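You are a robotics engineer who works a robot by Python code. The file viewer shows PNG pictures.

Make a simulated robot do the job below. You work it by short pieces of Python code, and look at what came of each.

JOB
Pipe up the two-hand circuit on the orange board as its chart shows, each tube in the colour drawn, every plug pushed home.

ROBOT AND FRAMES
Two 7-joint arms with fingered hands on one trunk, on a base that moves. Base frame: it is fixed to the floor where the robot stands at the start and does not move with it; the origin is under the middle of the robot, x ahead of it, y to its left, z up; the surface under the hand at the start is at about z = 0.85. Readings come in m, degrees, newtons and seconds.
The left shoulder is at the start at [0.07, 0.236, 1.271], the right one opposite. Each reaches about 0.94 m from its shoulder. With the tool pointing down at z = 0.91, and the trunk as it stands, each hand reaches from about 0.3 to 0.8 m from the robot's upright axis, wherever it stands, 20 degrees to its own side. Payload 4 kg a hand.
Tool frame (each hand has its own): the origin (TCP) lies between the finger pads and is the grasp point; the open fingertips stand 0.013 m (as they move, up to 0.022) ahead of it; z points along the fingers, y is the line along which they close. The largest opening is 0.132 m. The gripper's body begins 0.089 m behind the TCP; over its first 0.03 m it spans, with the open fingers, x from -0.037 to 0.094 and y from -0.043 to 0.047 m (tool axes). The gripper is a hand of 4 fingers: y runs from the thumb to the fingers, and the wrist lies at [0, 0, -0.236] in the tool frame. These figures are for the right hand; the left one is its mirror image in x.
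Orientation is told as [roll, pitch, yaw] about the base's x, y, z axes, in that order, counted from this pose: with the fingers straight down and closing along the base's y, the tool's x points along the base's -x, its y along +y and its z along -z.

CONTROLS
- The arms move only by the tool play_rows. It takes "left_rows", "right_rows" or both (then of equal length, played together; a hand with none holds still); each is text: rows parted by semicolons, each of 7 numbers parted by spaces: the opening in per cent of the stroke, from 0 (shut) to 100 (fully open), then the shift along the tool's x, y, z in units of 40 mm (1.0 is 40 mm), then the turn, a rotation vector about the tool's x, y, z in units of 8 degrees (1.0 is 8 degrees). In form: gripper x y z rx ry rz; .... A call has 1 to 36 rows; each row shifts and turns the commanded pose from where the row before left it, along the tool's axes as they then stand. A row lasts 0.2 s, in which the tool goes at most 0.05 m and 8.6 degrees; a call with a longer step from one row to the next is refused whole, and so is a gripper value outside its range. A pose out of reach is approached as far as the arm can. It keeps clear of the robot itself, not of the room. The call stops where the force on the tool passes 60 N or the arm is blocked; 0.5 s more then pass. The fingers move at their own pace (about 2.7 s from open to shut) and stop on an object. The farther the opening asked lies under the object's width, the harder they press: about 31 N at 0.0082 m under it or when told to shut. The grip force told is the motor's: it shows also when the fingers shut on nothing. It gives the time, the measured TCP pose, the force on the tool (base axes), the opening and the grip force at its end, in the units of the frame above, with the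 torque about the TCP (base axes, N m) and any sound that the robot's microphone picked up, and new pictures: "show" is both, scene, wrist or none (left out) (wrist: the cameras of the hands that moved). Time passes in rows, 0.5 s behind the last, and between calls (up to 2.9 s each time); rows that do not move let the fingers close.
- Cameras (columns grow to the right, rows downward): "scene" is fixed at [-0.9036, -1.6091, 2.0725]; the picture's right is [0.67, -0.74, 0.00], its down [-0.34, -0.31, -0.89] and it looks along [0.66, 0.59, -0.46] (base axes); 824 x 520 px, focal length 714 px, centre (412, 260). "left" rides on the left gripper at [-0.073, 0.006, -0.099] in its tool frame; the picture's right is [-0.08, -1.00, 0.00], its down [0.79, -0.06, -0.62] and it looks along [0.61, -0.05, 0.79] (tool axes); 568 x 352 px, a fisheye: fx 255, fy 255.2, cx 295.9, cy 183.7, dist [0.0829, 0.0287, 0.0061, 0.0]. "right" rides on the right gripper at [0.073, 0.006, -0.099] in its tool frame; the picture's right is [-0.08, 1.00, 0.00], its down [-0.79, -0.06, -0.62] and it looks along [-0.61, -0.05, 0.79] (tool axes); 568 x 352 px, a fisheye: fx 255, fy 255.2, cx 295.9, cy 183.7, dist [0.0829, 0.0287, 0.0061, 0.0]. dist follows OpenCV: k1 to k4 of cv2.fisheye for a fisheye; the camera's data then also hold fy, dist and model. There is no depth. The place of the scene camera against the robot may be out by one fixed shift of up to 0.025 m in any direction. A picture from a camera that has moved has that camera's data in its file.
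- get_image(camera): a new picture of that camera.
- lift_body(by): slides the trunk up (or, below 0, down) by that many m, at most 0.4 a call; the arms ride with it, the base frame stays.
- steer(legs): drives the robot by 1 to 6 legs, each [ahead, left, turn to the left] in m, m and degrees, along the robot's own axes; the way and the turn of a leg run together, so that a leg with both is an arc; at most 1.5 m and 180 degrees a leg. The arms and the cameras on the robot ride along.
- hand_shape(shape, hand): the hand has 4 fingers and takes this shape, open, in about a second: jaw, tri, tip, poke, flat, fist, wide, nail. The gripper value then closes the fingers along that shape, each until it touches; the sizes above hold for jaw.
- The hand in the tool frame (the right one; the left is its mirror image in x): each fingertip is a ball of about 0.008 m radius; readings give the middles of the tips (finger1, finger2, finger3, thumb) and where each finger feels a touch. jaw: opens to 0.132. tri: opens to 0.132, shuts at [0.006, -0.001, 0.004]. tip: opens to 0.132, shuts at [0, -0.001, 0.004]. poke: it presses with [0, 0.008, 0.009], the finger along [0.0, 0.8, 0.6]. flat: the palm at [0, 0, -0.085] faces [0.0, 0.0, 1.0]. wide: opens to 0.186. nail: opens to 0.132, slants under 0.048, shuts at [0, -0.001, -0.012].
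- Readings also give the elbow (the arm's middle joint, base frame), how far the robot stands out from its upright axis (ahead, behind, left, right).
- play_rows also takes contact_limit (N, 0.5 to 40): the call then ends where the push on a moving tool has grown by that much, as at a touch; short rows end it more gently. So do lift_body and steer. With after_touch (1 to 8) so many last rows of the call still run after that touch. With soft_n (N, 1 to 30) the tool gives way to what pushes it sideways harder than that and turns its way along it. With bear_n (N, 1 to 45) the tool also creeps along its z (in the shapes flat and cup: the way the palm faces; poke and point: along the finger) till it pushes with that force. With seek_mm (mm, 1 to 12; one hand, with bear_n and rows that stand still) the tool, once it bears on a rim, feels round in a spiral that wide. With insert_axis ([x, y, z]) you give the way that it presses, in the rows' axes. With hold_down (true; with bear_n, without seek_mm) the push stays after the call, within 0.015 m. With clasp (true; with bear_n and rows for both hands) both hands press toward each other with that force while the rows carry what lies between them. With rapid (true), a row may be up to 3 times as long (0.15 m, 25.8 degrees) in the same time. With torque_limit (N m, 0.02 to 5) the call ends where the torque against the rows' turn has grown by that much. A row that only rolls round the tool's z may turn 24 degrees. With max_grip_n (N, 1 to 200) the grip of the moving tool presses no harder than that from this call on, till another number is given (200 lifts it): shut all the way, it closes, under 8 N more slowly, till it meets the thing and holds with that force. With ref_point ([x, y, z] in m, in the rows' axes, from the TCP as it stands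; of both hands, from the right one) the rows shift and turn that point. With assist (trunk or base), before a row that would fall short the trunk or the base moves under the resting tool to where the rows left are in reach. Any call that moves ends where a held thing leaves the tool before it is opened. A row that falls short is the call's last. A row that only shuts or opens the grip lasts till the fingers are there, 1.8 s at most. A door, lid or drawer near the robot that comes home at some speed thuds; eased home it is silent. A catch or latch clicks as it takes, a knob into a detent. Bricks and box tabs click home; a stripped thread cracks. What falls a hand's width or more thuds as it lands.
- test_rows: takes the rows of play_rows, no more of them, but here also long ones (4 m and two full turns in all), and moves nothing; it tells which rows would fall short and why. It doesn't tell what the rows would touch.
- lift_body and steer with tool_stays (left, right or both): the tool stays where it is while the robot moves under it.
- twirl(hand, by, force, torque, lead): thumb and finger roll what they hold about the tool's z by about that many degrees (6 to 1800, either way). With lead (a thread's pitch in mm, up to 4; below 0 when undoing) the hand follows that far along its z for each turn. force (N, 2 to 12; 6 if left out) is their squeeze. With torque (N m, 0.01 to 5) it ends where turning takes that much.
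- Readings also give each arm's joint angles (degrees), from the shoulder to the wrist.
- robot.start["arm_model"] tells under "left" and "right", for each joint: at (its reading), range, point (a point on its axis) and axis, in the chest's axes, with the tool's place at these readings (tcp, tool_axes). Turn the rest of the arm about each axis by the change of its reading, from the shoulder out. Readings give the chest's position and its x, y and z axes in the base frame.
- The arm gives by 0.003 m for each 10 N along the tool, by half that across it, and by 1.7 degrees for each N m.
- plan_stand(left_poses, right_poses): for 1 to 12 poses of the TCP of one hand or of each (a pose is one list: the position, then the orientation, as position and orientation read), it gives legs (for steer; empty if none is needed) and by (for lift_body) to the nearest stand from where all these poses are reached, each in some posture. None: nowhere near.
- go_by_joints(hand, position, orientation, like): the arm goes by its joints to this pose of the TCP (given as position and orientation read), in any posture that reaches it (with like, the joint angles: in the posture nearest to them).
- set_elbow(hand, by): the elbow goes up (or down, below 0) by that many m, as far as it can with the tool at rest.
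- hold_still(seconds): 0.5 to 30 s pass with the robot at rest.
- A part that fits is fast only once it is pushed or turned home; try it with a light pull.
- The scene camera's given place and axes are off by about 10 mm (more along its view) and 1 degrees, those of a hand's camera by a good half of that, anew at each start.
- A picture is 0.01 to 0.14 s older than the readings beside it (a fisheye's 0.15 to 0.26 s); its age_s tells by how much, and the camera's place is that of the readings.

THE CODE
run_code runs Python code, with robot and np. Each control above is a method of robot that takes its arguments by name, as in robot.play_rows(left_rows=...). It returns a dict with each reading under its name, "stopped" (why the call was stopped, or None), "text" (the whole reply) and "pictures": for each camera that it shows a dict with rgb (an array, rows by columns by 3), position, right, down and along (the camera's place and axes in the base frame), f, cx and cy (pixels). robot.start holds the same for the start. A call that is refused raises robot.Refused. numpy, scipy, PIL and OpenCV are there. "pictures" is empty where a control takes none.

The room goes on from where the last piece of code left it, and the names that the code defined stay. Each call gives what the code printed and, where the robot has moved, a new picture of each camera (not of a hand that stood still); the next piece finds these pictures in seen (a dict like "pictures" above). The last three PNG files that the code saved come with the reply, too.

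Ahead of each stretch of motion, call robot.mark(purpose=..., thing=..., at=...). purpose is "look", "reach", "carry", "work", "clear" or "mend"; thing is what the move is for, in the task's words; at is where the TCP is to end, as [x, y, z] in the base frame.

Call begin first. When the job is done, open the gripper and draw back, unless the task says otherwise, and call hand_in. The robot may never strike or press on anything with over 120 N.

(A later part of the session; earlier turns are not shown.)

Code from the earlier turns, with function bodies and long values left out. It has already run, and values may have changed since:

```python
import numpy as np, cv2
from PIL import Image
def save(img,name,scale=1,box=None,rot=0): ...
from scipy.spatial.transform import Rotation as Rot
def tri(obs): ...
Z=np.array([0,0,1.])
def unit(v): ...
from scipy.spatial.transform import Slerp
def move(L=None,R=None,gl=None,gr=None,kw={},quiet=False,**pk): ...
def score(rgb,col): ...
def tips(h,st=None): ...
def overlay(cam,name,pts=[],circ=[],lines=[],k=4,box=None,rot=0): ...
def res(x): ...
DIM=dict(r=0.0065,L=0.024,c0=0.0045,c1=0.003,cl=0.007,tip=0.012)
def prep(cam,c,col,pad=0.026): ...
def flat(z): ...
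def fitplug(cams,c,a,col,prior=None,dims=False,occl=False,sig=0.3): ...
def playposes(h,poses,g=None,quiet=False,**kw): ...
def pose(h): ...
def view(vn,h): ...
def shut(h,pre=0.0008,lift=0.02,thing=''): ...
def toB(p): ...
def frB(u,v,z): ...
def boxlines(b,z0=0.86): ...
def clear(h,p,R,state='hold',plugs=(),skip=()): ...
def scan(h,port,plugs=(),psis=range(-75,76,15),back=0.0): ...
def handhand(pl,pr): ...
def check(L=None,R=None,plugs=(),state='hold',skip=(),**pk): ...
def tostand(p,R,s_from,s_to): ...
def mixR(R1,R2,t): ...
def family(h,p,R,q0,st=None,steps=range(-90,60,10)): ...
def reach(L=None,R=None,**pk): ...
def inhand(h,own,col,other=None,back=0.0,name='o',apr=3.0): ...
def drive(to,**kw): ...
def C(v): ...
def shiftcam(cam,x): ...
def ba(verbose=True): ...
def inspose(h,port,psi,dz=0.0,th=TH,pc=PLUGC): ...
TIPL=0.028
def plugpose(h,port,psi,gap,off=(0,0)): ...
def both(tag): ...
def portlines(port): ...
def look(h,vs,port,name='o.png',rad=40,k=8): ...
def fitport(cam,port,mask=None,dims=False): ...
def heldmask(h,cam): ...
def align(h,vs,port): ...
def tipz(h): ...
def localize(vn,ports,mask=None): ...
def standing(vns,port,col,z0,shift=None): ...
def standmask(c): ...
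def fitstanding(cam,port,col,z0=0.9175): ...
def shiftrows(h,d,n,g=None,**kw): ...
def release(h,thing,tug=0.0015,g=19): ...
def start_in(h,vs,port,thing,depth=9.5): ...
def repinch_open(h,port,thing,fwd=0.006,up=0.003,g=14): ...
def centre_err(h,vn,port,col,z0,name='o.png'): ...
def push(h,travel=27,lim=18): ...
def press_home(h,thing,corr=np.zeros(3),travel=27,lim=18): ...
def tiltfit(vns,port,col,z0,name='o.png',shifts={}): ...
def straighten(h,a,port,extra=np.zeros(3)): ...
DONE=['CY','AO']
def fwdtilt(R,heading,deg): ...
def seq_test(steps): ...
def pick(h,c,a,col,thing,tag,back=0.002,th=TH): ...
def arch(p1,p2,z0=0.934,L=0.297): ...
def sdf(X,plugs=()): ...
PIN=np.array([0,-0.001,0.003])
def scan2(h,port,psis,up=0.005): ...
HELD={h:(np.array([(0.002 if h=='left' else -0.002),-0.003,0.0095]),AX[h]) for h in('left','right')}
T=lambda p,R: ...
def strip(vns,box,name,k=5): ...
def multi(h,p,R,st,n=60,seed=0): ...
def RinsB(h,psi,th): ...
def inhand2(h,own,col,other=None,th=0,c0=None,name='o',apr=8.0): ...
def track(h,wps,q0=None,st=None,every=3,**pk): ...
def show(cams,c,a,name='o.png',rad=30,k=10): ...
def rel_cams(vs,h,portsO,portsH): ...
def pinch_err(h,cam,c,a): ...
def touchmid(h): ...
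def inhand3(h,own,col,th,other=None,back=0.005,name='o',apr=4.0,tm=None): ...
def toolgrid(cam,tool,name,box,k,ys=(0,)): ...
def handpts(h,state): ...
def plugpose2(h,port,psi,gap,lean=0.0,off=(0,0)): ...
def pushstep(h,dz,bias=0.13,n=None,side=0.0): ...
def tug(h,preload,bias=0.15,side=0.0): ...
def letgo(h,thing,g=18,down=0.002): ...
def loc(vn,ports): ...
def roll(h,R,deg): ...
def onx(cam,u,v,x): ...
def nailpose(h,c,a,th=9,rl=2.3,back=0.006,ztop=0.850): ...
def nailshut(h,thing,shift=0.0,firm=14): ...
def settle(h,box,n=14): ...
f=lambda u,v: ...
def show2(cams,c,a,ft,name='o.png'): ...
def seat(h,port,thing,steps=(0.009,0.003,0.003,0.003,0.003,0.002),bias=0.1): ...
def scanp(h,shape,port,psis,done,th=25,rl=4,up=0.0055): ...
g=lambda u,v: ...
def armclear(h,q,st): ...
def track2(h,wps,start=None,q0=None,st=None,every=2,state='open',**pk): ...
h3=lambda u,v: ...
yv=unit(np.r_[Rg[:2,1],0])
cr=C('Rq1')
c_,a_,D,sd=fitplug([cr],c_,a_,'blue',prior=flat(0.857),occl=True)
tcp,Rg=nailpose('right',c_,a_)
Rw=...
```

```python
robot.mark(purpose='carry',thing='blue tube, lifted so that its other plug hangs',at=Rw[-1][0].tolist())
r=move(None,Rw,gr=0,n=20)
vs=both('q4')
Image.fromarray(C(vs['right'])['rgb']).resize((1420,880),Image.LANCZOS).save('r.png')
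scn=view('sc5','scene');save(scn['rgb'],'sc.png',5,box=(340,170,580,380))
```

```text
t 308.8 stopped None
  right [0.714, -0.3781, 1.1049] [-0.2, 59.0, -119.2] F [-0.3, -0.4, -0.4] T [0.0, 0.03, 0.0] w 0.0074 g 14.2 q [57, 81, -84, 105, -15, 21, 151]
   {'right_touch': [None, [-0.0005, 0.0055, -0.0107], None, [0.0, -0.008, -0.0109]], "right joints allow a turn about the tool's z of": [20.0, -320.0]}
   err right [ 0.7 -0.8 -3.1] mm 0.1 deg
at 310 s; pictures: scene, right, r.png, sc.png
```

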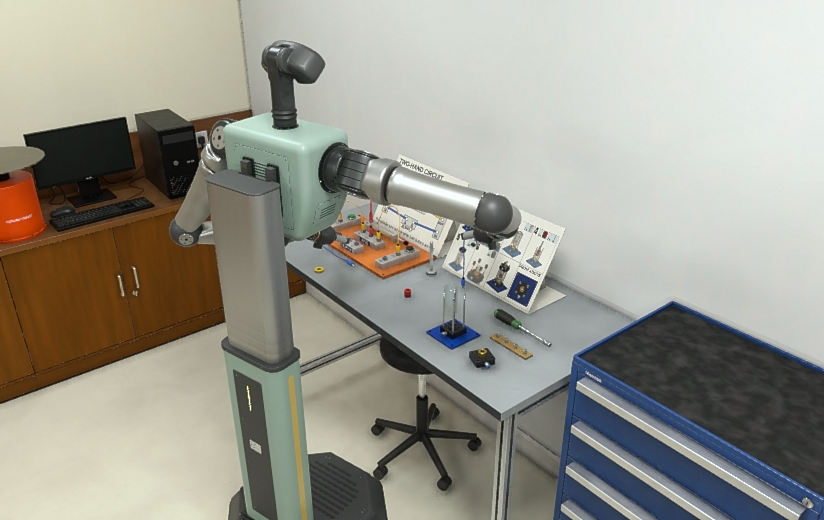

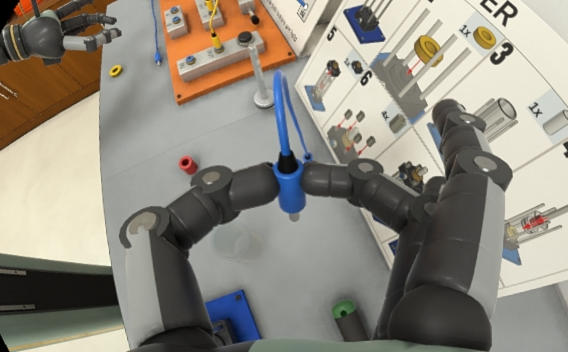

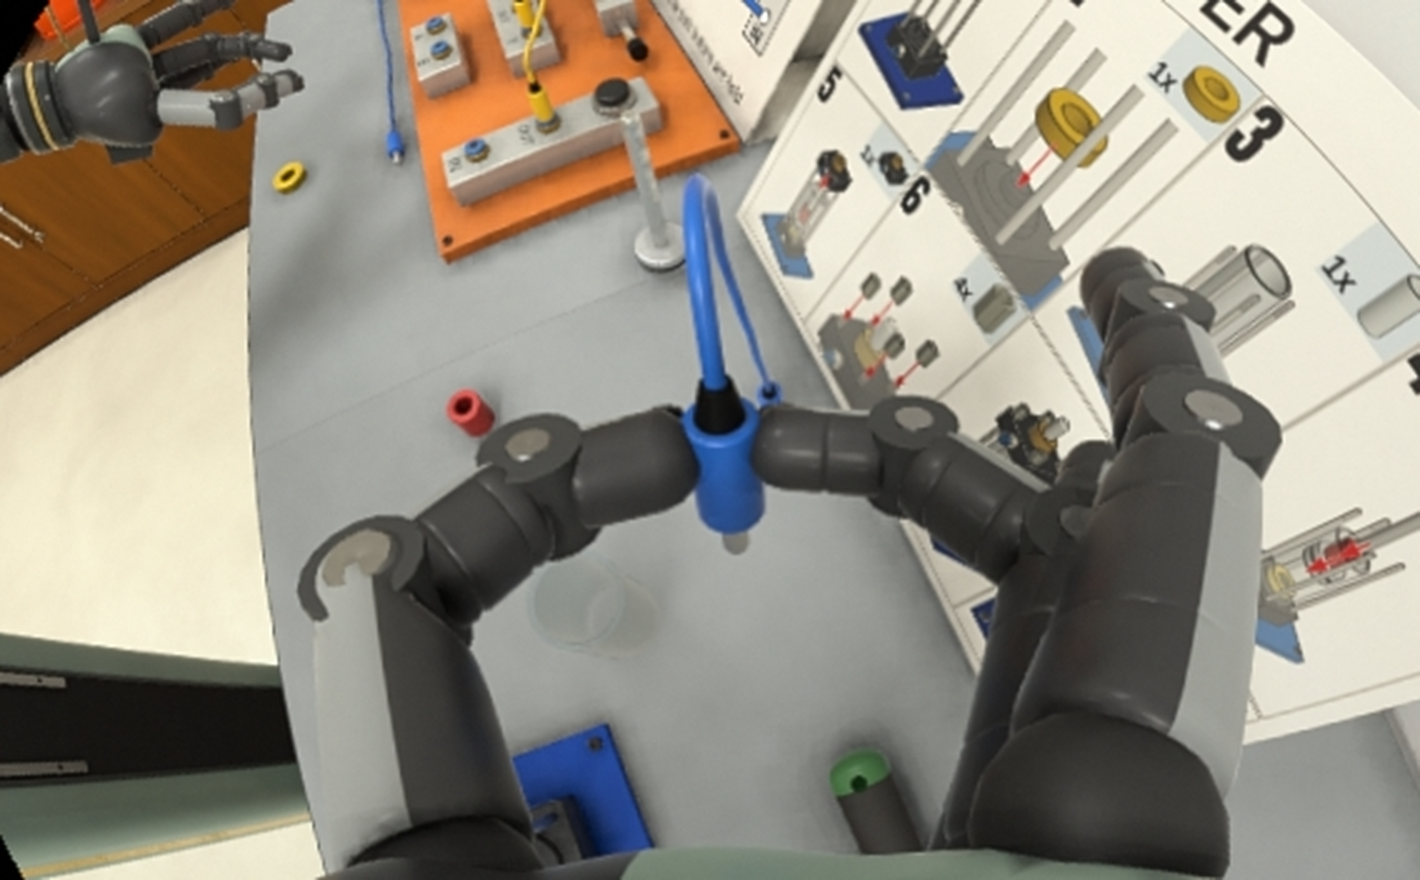

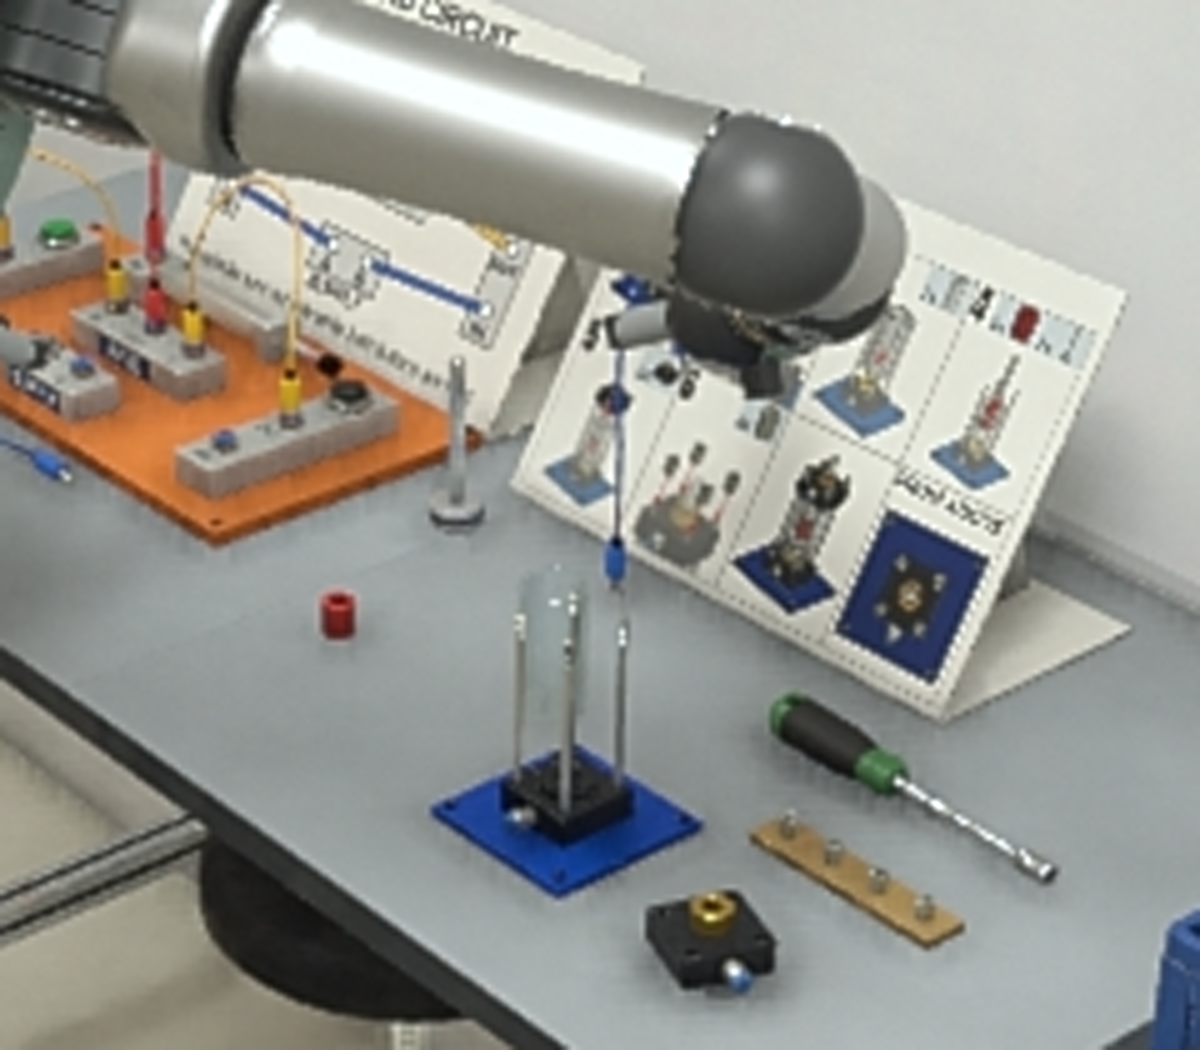

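```python
def mkpath(start,wps,n=None,vmax=0.04,wmax=7.5,ease=True,ramp=0):
    ps=np.array([start[0]]+[w[0] for w in wps],float);Rs=Rot.from_matrix([start[1]]+[w[1] for w in wps])
    d=np.maximum(np.linalg.norm(np.diff(ps,axis=0),axis=1)/vmax,np.degrees((Rs[:-1].inv()*Rs[1:]).magnitude())/wmax)+1e-6
    s=np.r_[0,np.cumsum(d)]
    from scipy.interpolate import PchipInterpolator
    fp=PchipInterpolator(s,ps) if len(s)>2 else (lambda t:ps[0]+np.outer(t/s[-1],ps[1]-ps[0]))
    fr=Slerp(s,Rs)
    N=n or max(1,int(np.ceil(s[-1]+(1 if ease and s[-1]>1.5 else 0))))
    while True:
        w=np.ones(N)
        if ramp: k=np.arange(N)+0.5;w=np.minimum(1,np.minimum(k,N-k)/ramp)
        elif ease and N>=3: w[0]=w[-1]=0.5
        t=np.clip(np.cumsum(w)/w.sum()*s[-1],0,s[-1])
        pp=fp(t);RR=fr(t)
        if n or np.linalg.norm(np.diff(np.r_[ps[:1],pp],axis=0),axis=1).max()<0.048:break
        N+=1
    return [(pp[i],RR[i].as_matrix()) for i in range(N)]
W=[(0.018,-0.53,1.122,68,28),(0.010,-0.515,1.16,66,26),(-0.07,-0.42,1.182,58,24),(-0.135,-0.29,1.185,52,23),(-0.15,-0.175,1.185,48,23)]
Rw=[(frB(*w[:3]),RinsB('right',*w[3:])) for w in W]
print(reach(None,Rw,n=32,ramp=5));q=track2('right',Rw,state='hold',every=3,n=32,ramp=5)
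print(handhand(pose('left'),Rw[-1]))
```

```text
every row is in reach
   0 [56, 80, -83, 104, -15, 21, 151] 0.0 (192, 'rods') (105.4, 'chart2', 'sp-1')
   3 [55, 76, -80, 104, -15, 18, 153] 0.0 (190, 'rods') (96.6, 'chart2', 'sp-1')
   6 [53, 77, -76, 110, -14, 12, 157] 0.0 (212, 'rods') (115.7, 'chart2', 'sp-1')
   9 [51, 78, -73, 119, -12, 2, 160] 0.0 (222, 'rods') (147.4, 'chart2', 'sp-1')
   12 [48, 76, -72, 128, -9, -12, 161] 0.0 (226, 'rods') (189.3, 'chart2', 'sp-1')
   15 [44, 69, -71, 134, -7, -26, 160] 0.0 (233, 'rods') (209.2, 'piston', 'sp-1')
   18 [41, 60, -71, 137, -5, -39, 155] 0.0 (236, 'rods') (198.3, 'piston', 'sp-1')
   21 [37, 48, -70, 136, 1, -51, 146] 0.0 (209, 'rods') (195.9, 'piston', 'sp-1')
   24 [34, 35, -71, 131, 10, -59, 133] 0.0 (163, 'rods') (199.1, 'piston', 'sp-1')
   27 [35, 23, -76, 125, 26, -63, 119] 0.0 (131, 'rods') (173.3, 'yel2', 'sp-1')
   30 [36, 18, -78, 121, 33, -64, 114] 0.0 (127, 'rods') (161.0, 'yel2', 'sp-1')
   31 [36, 17, -78, 120, 33, -64, 113] 0.0 (126, 'rods') (160.3, 'yel2', 'sp-1')
(82, 'cam', 'th')
at 310 s; pictures: scene
```

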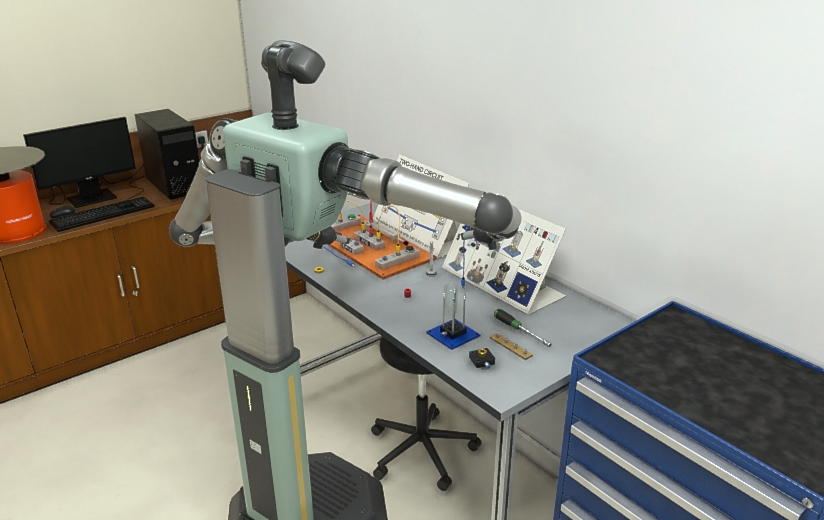

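```python
robot.mark(purpose='carry',thing='blue tube, its hanging plug to the left hand',at=Rw[-1][0].tolist())
r=move(None,Rw,gr=0,n=32,ramp=5)
settle('left',(220,0,420,240))
vs=both('q5')
Image.fromarray(C(vs['left'])['rgb']).resize((1420,880),Image.LANCZOS).save('l.png')
Image.fromarray(C(vs['right'])['rgb']).resize((1420,880),Image.LANCZOS).save('r.png')
```

```text
t 317.1 stopped None
  right [0.6281, 0.0414, 1.1851] [0.1, 66.7, -141.0] F [0.7, 0.2, -0.7] T [0.02, -0.01, -0.02] w 0.0073 g 14.1 q [54, 21, -93, 122, 28, -68, 137]
   {'right_touch': [None, [0.0002, 0.0058, -0.0096], None, [-0.0001, -0.0081, -0.0112]], "right joints allow a turn about the tool's z of": [100.0, -240.0]}
   err right [-0.2  0.   0.1] mm 0.3 deg
settle [1671, 1599, 572, 1400, 1205, 0, 0]
at 321 s; pictures: scene, right, l.png, r.png
```

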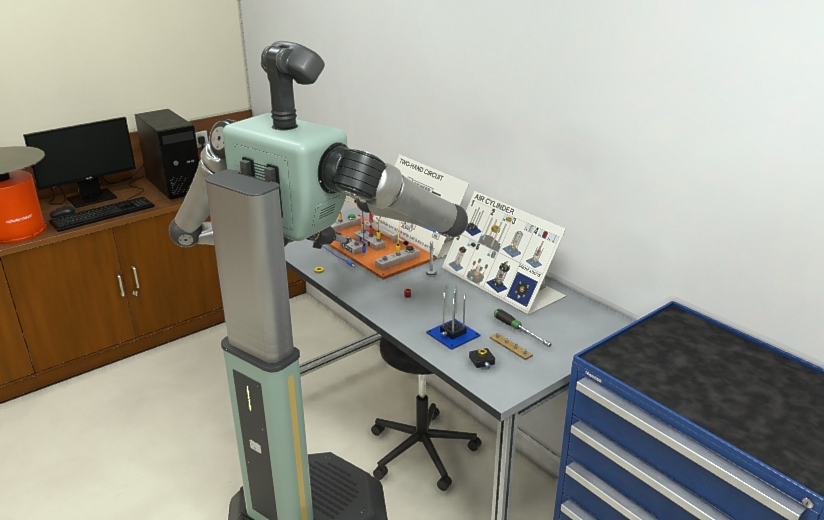

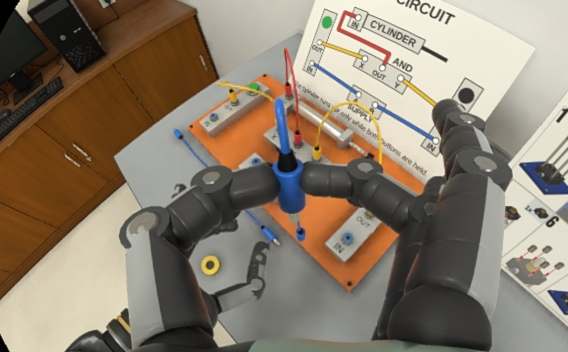

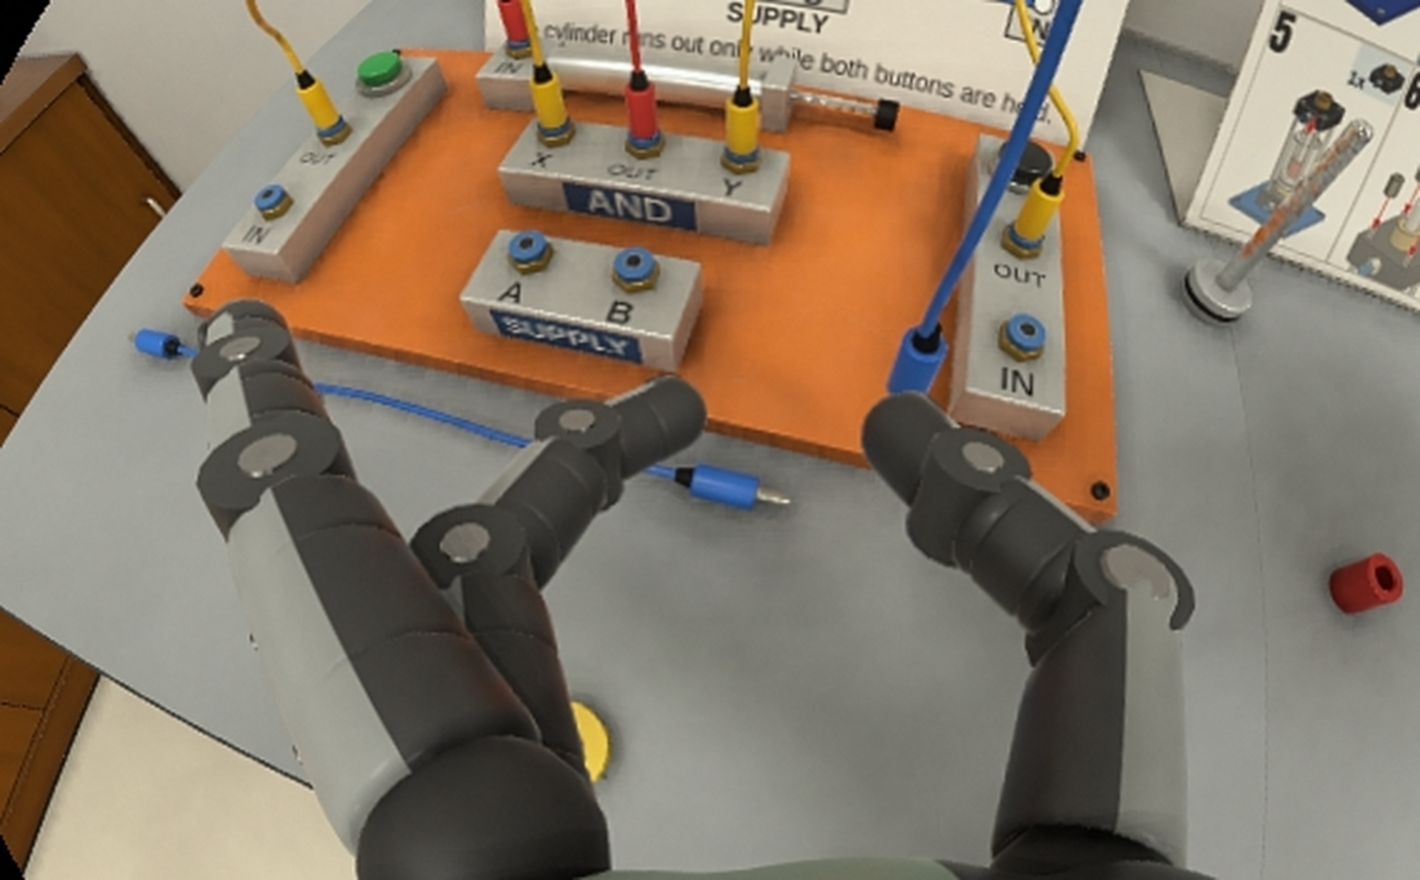

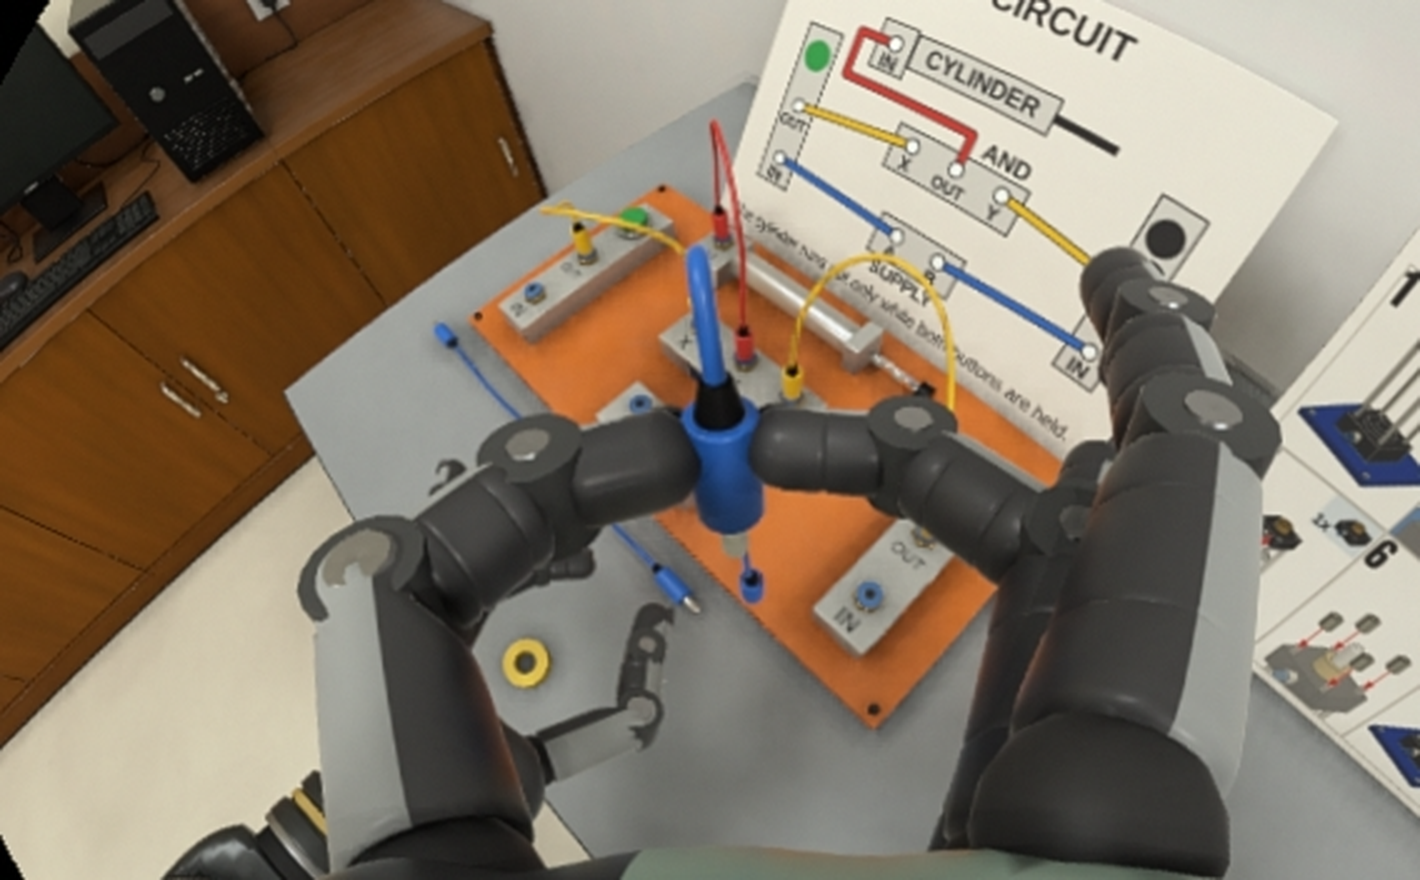

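```python
import inspect
vs={'left':'Lq5','right':'Rq5'}
f=lambda u,v:(u/2.5-0.3,v/2.5-0.3)
cl,cr=rel_cams(vs,'left',['kIN','gIN'],['A','B','kIN','gIN'])
p,res=tri([(cl,*f(927,342)),(cr,*f(752,580))]);print(p,toB(p),res)
c,a,D,sd=fitplug([cl,cr],p-0.008*Z,-Z,'blue');print(c,toB(c),a,sd)
show([cl,cr],c,a,'o.png',rad=30,k=10)
Image.fromarray(np.hstack([cv2.resize(cl['rgb'],None,fx=1.7,fy=1.7),cv2.resize(cr['rgb'],None,fx=1.7,fy=1.7)])).save('w.png')
print(pose('left'))
```

```text
port shifts {'kIN': [-0.0, -0.4], 'gIN': [0.5, -1.1]}
port shifts {'A': [0.8, -1.9], 'B': [1.1, -2.1], 'kIN': [0.9, -2.4], 'gIN': [0.6, -2.6]}
[0.6563 0.0696 0.9419] [-0.1268 -0.1427  0.9419] [[0.2, 0.2], [-0.0, -0.1]]
[0.6568 0.0698 0.9335] [-0.1263 -0.1424  0.9335] [-0.2584  0.0502 -0.9647] [0.1067 0.0497 0.166  0.2015 0.1159]
(array([0.5977, 0.1146, 0.9839]), array([[-0.4545, -0.0492,  0.8894],
       [ 0.0226,  0.9975,  0.0667],
       [-0.8905,  0.0504, -0.4522]]))
at 321 s; pictures: o.png, w.png
```

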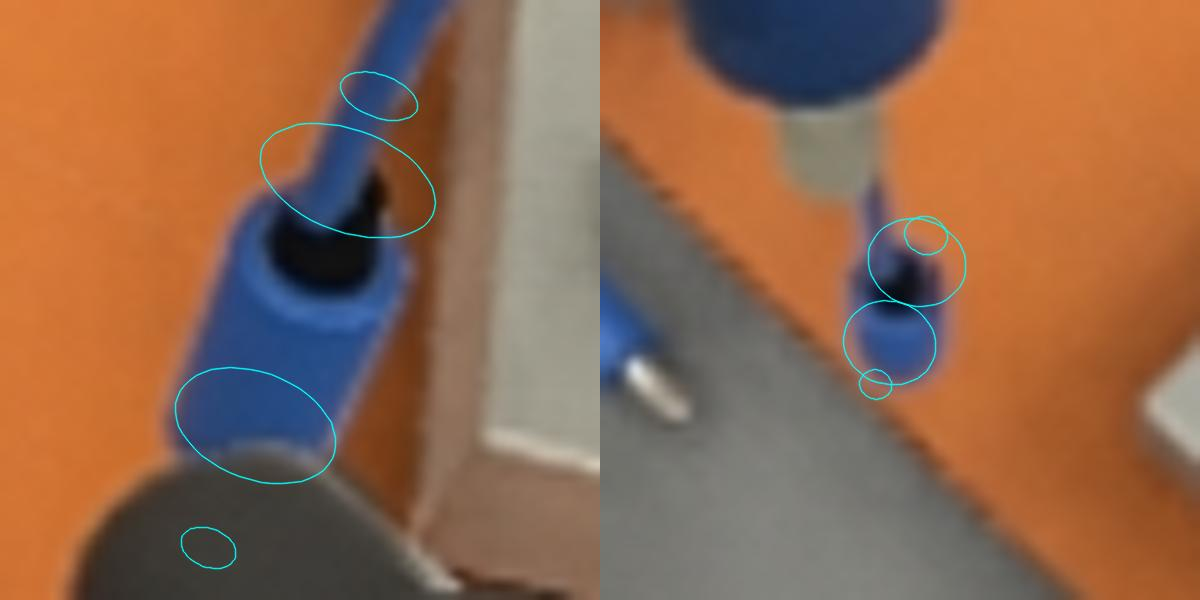

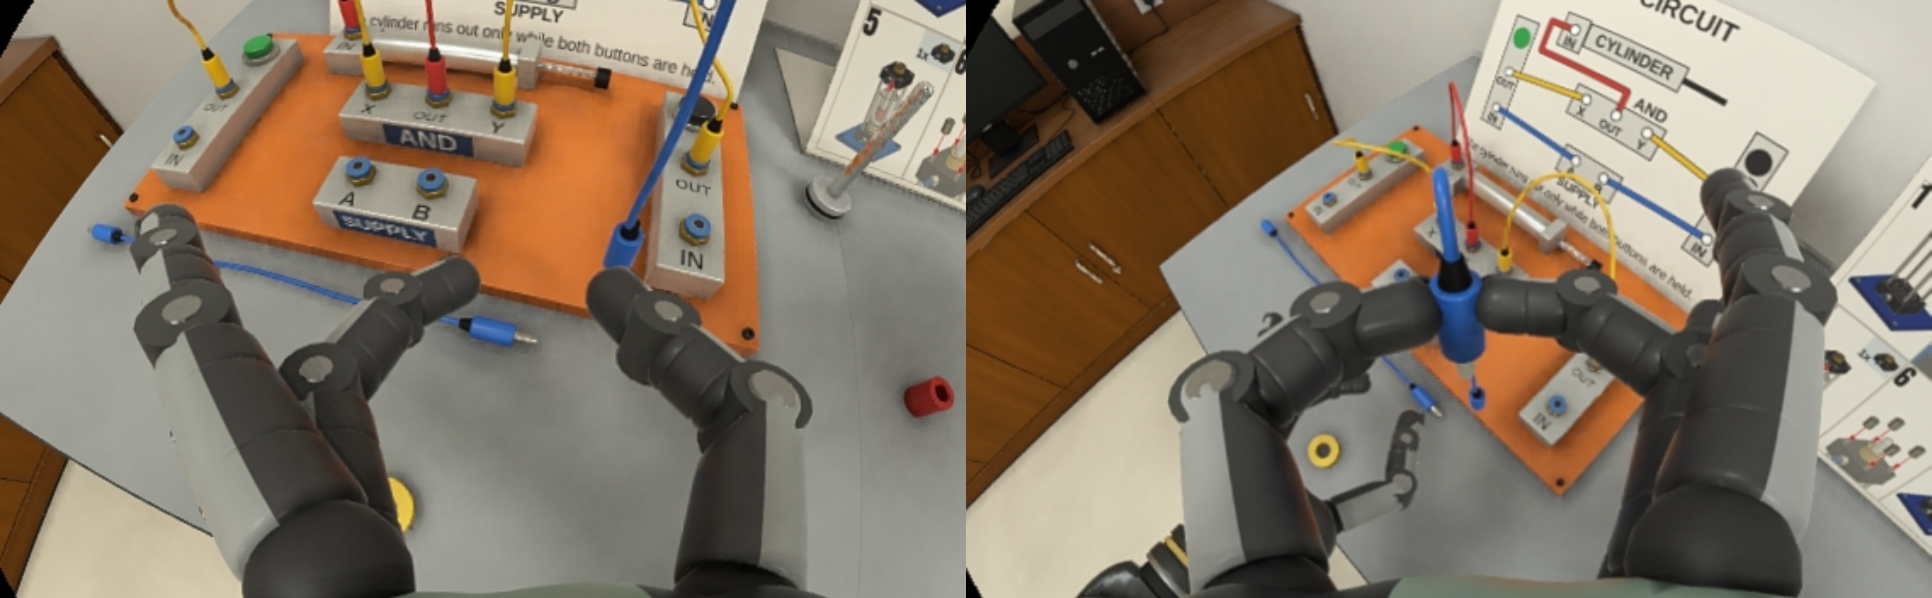

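```python
print(DIM,TIPL)
pr=lambda c,a:np.r_[a[:2]/0.1]
c,a,D,sd=fitplug([cl,cr],p-0.017*Z,-Z,'blue',prior=pr,occl=True);print(c,toB(c),a,sd)
show([cl,cr],c,a,'o.png',rad=30,k=10)
```

```text
{'r': 0.007, 'L': 0.0262, 'c0': 0.0045, 'c1': 0.003, 'cl': 0.008, 'tip': 0.015} 0.028
[0.6559 0.07   0.9301] [-0.1272 -0.1424  0.9301] [-0.1313 -0.0073 -0.9913] [0.1147 0.0523 0.1846 0.2665 0.1207]
at 321 s; pictures: o.png
```

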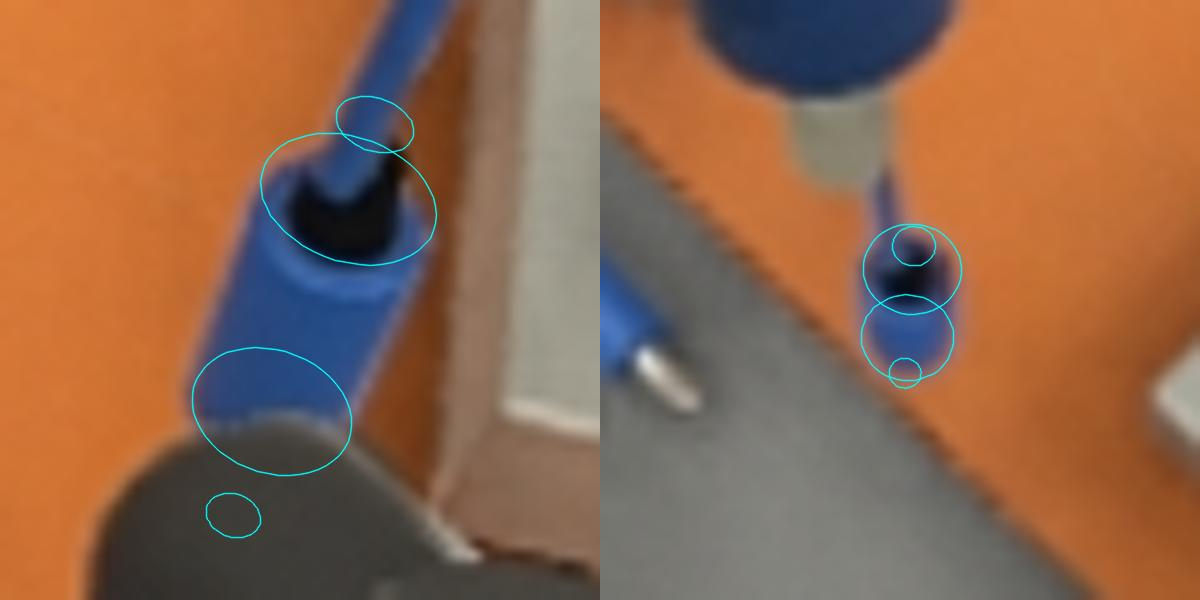

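```python
pp=prep(cl,c,'blue');print(pp.keys())
```

```text
dict_keys(['cam', 'm', 'pts', 'dark', 'shape', 'rgb'])
at 321 s; pictures: none, as the robot has not moved
```

```python
tiles=[]
for cm in (cl,cr):
    pp=prep(cm,c,'blue');m=pp['m'].reshape(pp['shape']);k=600//m.shape[0]
    a_=cv2.resize(pp['rgb'],(600,600),interpolation=cv2.INTER_CUBIC);b_=cv2.resize((m*255).astype(np.uint8),(600,600),interpolation=cv2.INTER_NEAREST)
    tiles.append(np.vstack([a_,np.dstack([b_]*3)]));print(pp['pts'][0],m.shape)
Image.fromarray(np.hstack(tiles)).save('o.png')
```

```text
[331. 110.] (71, 71)
[280. 214.] (41, 41)
at 321 s; pictures: o.png
```

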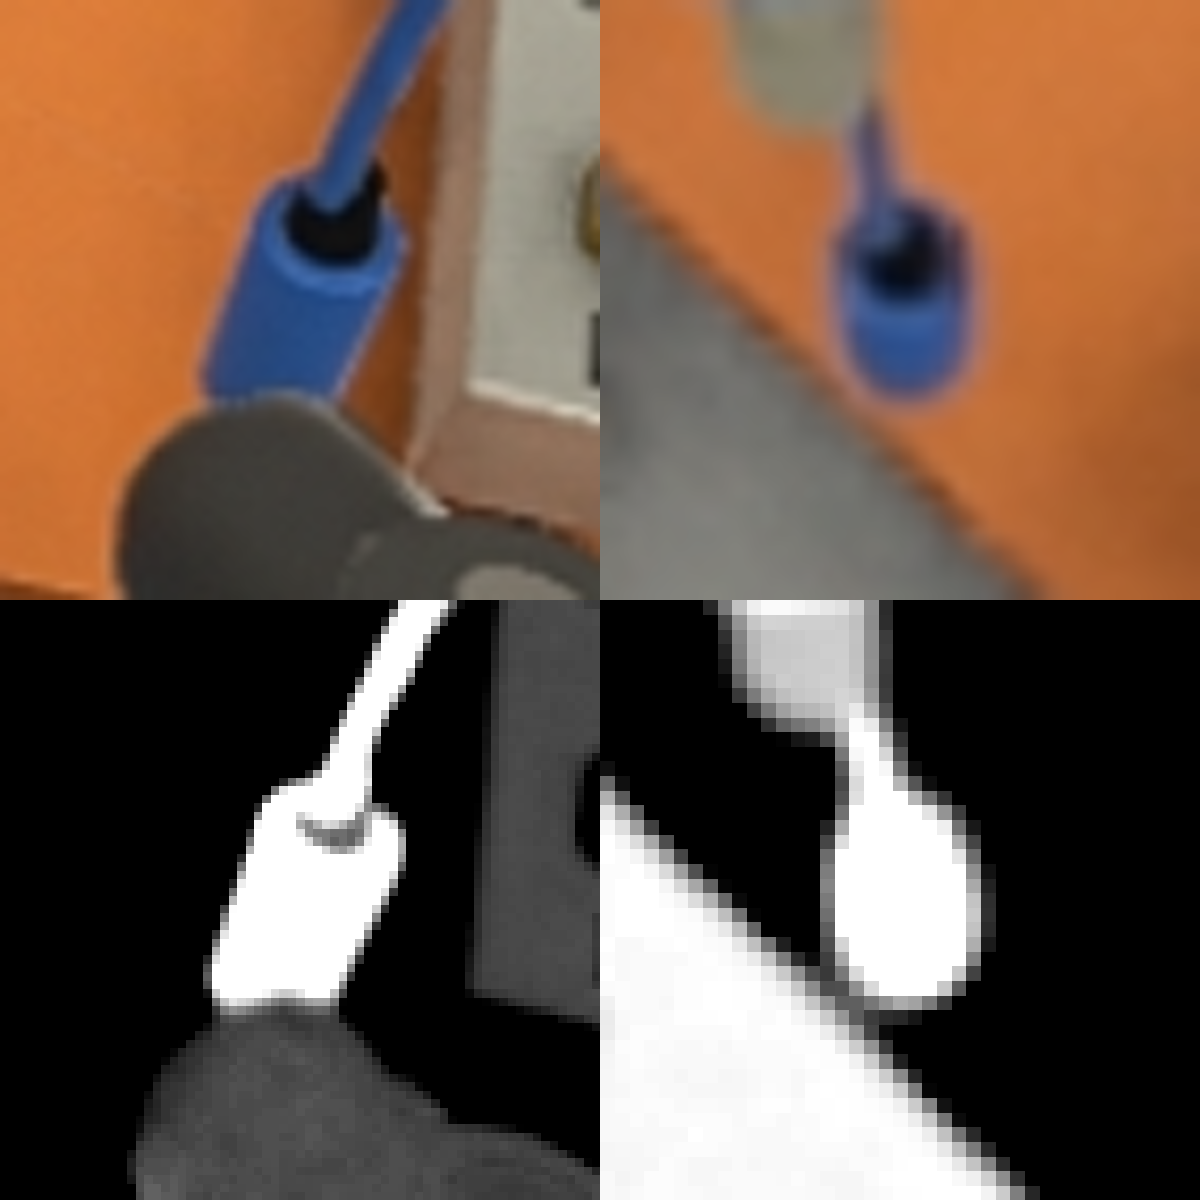

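```python
prep0=prep
def prep(cam,c,col,pad=0.026):
    if col!='blue': return prep0(cam,c,col,pad)
    pp=prep0(cam,c,col,pad);rgb=pp['rgb'].astype(float);B=rgb[...,2];sc=score(pp['rgb'],col)
    fg=np.percentile(sc,97)
    # local background score: orange is strongly negative, grey and black about zero
    neg=cv2.erode(sc.astype(np.float32),np.ones((5,5)));bg=np.minimum(neg,0.0)
    m=np.clip(((sc-bg)/(fg*0.85-bg)-0.25)/0.5,0,1)
    m*=np.clip((B-35)/45,0,1)
    near=cv2.dilate((sc>0.4*fg).astype(np.uint8),np.ones((3,3)))>0
    m*=near
    pp['m']=m.ravel();pp['dark']=(pp['rgb'].max(-1)<85)&(m<0.5);return pp
c,a,D,sd=fitplug([cl,cr],p-0.015*Z,-Z,'blue',prior=lambda c,a:a[:2]/0.15,occl=True);print(c,toB(c),a,sd)
show([cl,cr],c,a,'o.png',rad=30,k=10)
tiles=[]
for cm in (cl,cr):
    pp=prep(cm,c,'blue');m=pp['m'].reshape(pp['shape'])
    tiles.append(cv2.resize((m*255).astype(np.uint8),(400,400),interpolation=cv2.INTER_NEAREST))
Image.fromarray(np.hstack(tiles)).save('m.png')
```

```text
[0.6558 0.07   0.929 ] [-0.1274 -0.1424  0.929 ] [-0.0415 -0.0186 -0.999 ] [0.1107 0.0552 0.1918 0.2397 0.1343]
at 321 s; pictures: o.png, m.png
```

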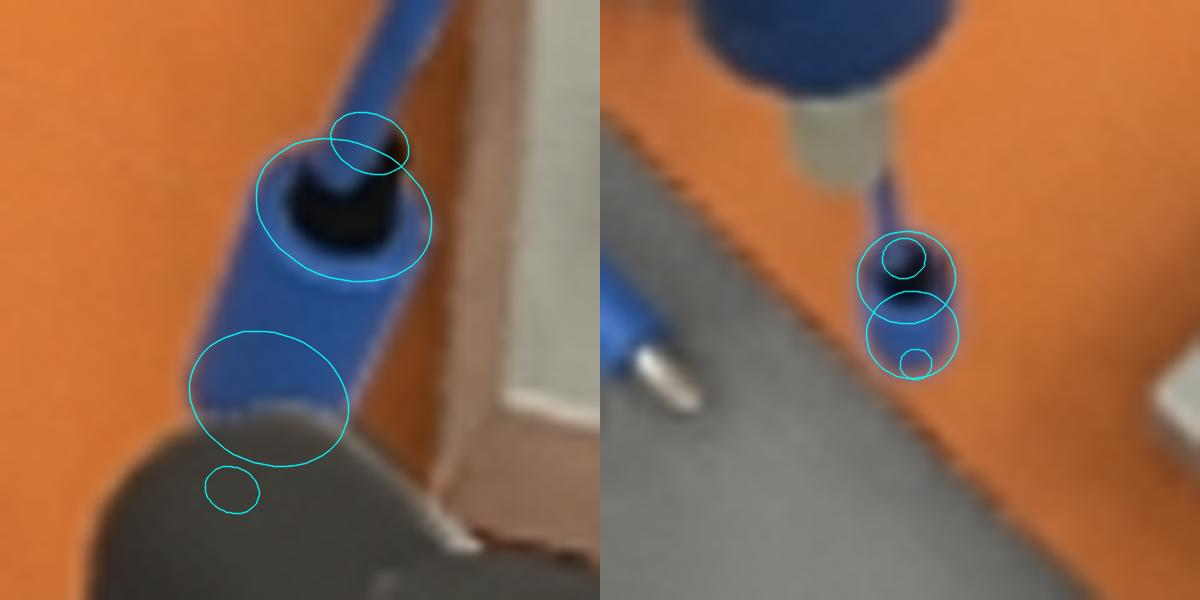

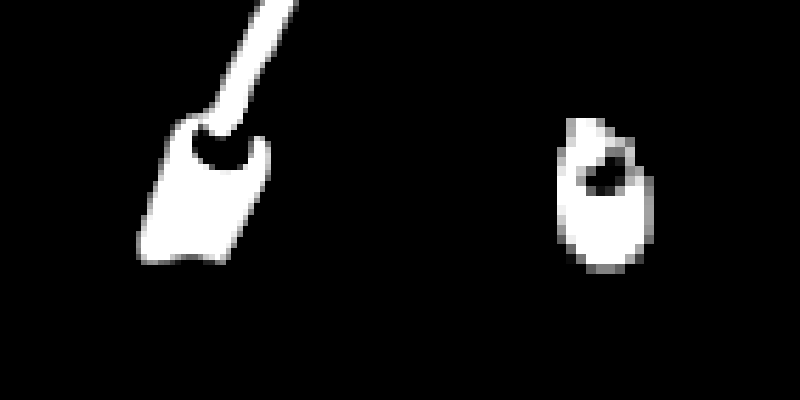

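```python
cH,aH=c.copy(),a.copy()
for psi in (12,18,24,30):
    Rg=roll('left',RinsB('left',psi,27),3.5);pg=cH+0.0055*Z-Rg@PIN
    print(psi,pg.round(4),clear('left',pg,Rg,'open',DONE)[:3],handhand((pg,Rg),pose('right')))
Rg=roll('left',RinsB('left',20,27),3.5);pg=cH+0.0055*Z-Rg@PIN;fw=unit(np.r_[Rg[:2,2],0])
track2('left',[(pg-0.03*fw+0.008*Z,Rg),(pg,Rg)],every=1)
```

```text
12 [0.6531 0.0708 0.9359] [(40.4, 'K', 'th'), (48.7, 'kIN', 'th'), (57.5, 'SUP', 'sp-1')] (109, 'cam', 'th')
18 [0.653  0.0705 0.9359] [(39.6, 'K', 'th'), (47.4, 'kIN', 'th'), (59.7, 'board', 'th')] (109, 'cam', 'th')
24 [0.653  0.0702 0.9359] [(39.1, 'K', 'th'), (46.3, 'kIN', 'th'), (59.7, 'board', 'th')] (109, 'cam', 'th')
30 [0.653  0.0699 0.9359] [(38.7, 'K', 'th'), (45.1, 'kIN', 'th'), (59.7, 'board', 'th')] (109, 'cam', 'th')
   0 [-20, 25, -33, 116, 34, -28, 98] 0.0 (176, 'table') (98.0, 'ring', 'sp-1')
   1 [-17, 17, -36, 109, 41, -26, 92] 0.0 (157, 'table') (73.8, 'K', 'th')
   2 [-13, 14, -36, 104, 42, -25, 92] 0.0 (145, 'table') (49.9, 'K', 'th')
   3 [-11, 14, -35, 101, 40, -26, 94] 0.0 (141, 'table') (39.4, 'K', 'th')
at 321 s; pictures: none, as the robot has not moved
```

```python
robot.mark(purpose='reach',thing='hanging plug of the blue tube',at=pg.tolist())
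r=move(L=[(pg-0.018*fw+0.001*Z,Rg)],gl=24)
vs=both('q6')
cl,cr=rel_cams(vs,'left',['kIN','gIN'],['A','B','kIN'])
c,a,D,sd=fitplug([cl,cr],cH,aH,'blue',prior=lambda c,a:a[:2]/0.15,occl=True);print(c,a,sd)
e,fw,ft=pinch_err('left',cl,c,a);show2([cl,cr],c,a,ft)
```

```text
t 321.8 stopped None
  left [0.6341, 0.0671, 0.9359] [7.7, -62.8, 3.9] F [-0.4, 0.1, -0.7] T [-0.02, -0.01, 0.0] w 0.0331 g 0.0 q [-15, 14, -36, 105, 42, -25, 92]
   {'right_touch': [None, [0.0002, 0.0058, -0.01], None, [0.0002, -0.0078, -0.0106]], "left joints allow a turn about the tool's z of": [300.0, -90.0]}
   err left [-1.3  0.7 -1. ] mm 0.2 deg
port shifts {'kIN': [-0.4, 0.3], 'gIN': [-0.5, -0.6]}
port shifts {'A': [0.6, -0.3], 'B': [0.9, -0.5], 'kIN': [0.5, -0.6]}
[0.6581 0.0713 0.926 ] [-0.0295  0.0037 -0.9996] [0.132  0.03   0.2164 0.1061 0.0904]
plug-mid fwd,side,z [20.4  0.3 -8.6] tilt [1.6 3. ]
at 322 s; pictures: scene, left, o.png
```

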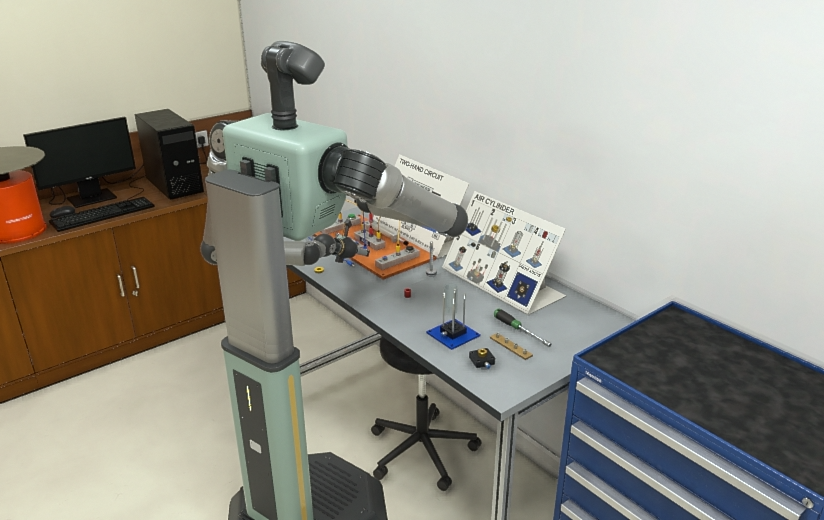

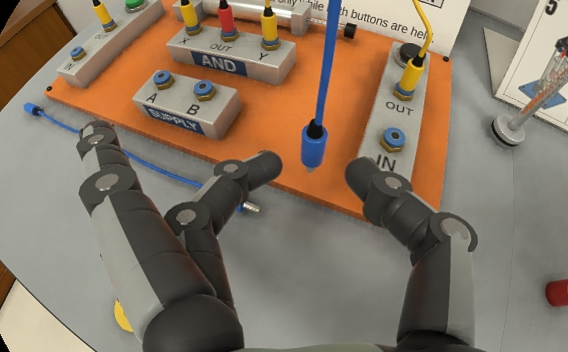

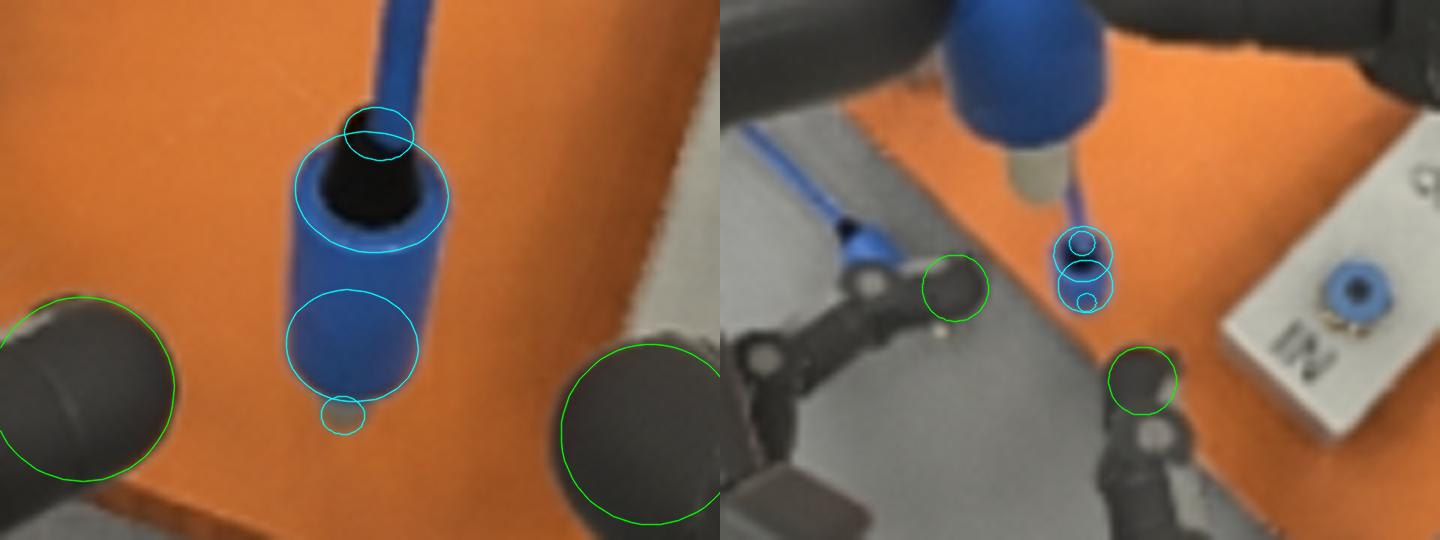

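```python
p0,R0_=pose('left');p1=p0+fw*e[0]+R0_[:,1]*e[1]+Z*(e[2]+0.0055)
r=playposes('left',[(p0+(p1-p0)*k,R0_) for k in (0.45,0.85,1.0)])
cH,aH=c,a
vs=both('q7')
cl,cr=rel_cams(vs,'left',['kIN','B'],['A','B','kIN'])
c,a,D,sd=fitplug([cl,cr],cH,aH,'blue',prior=lambda c,a:a[:2]/0.15,occl=True);print(c,a,sd)
e,fw,ft=pinch_err('left',cl,c,a);show2([cl,cr],c,a,ft)
```

```text
t 323.2 stopped None
  left [0.6532, 0.0712, 0.9339] [7.6, -62.8, 3.9] F [0.3, -0.1, -0.2] T [0.01, 0.01, 0.0] w 0.0331 g 0.0 q [-12, 13, -34, 102, 40, -25, 93]
   {'right_touch': [None, [-0.0002, 0.006, -0.0096], None, [-0.0005, -0.0077, -0.0109]], "left joints allow a turn about the tool's z of": [330.0, -90.0]}
port shifts {'kIN': [-0.0, -0.1], 'B': [12.1, -5.6]}
port shifts {'A': [0.2, -1.1], 'B': [0.4, -1.4], 'kIN': [0.0, -2.5]}
[0.6559 0.0694 0.9286] [-0.0206  0.0009 -0.9998] [0.1214 0.0224 0.2547 0.089  0.0735]
plug-mid fwd,side,z [-2.6 -1.8 -3.2] tilt [1.1 3.1]
at 323 s; pictures: scene, left, o.png
```

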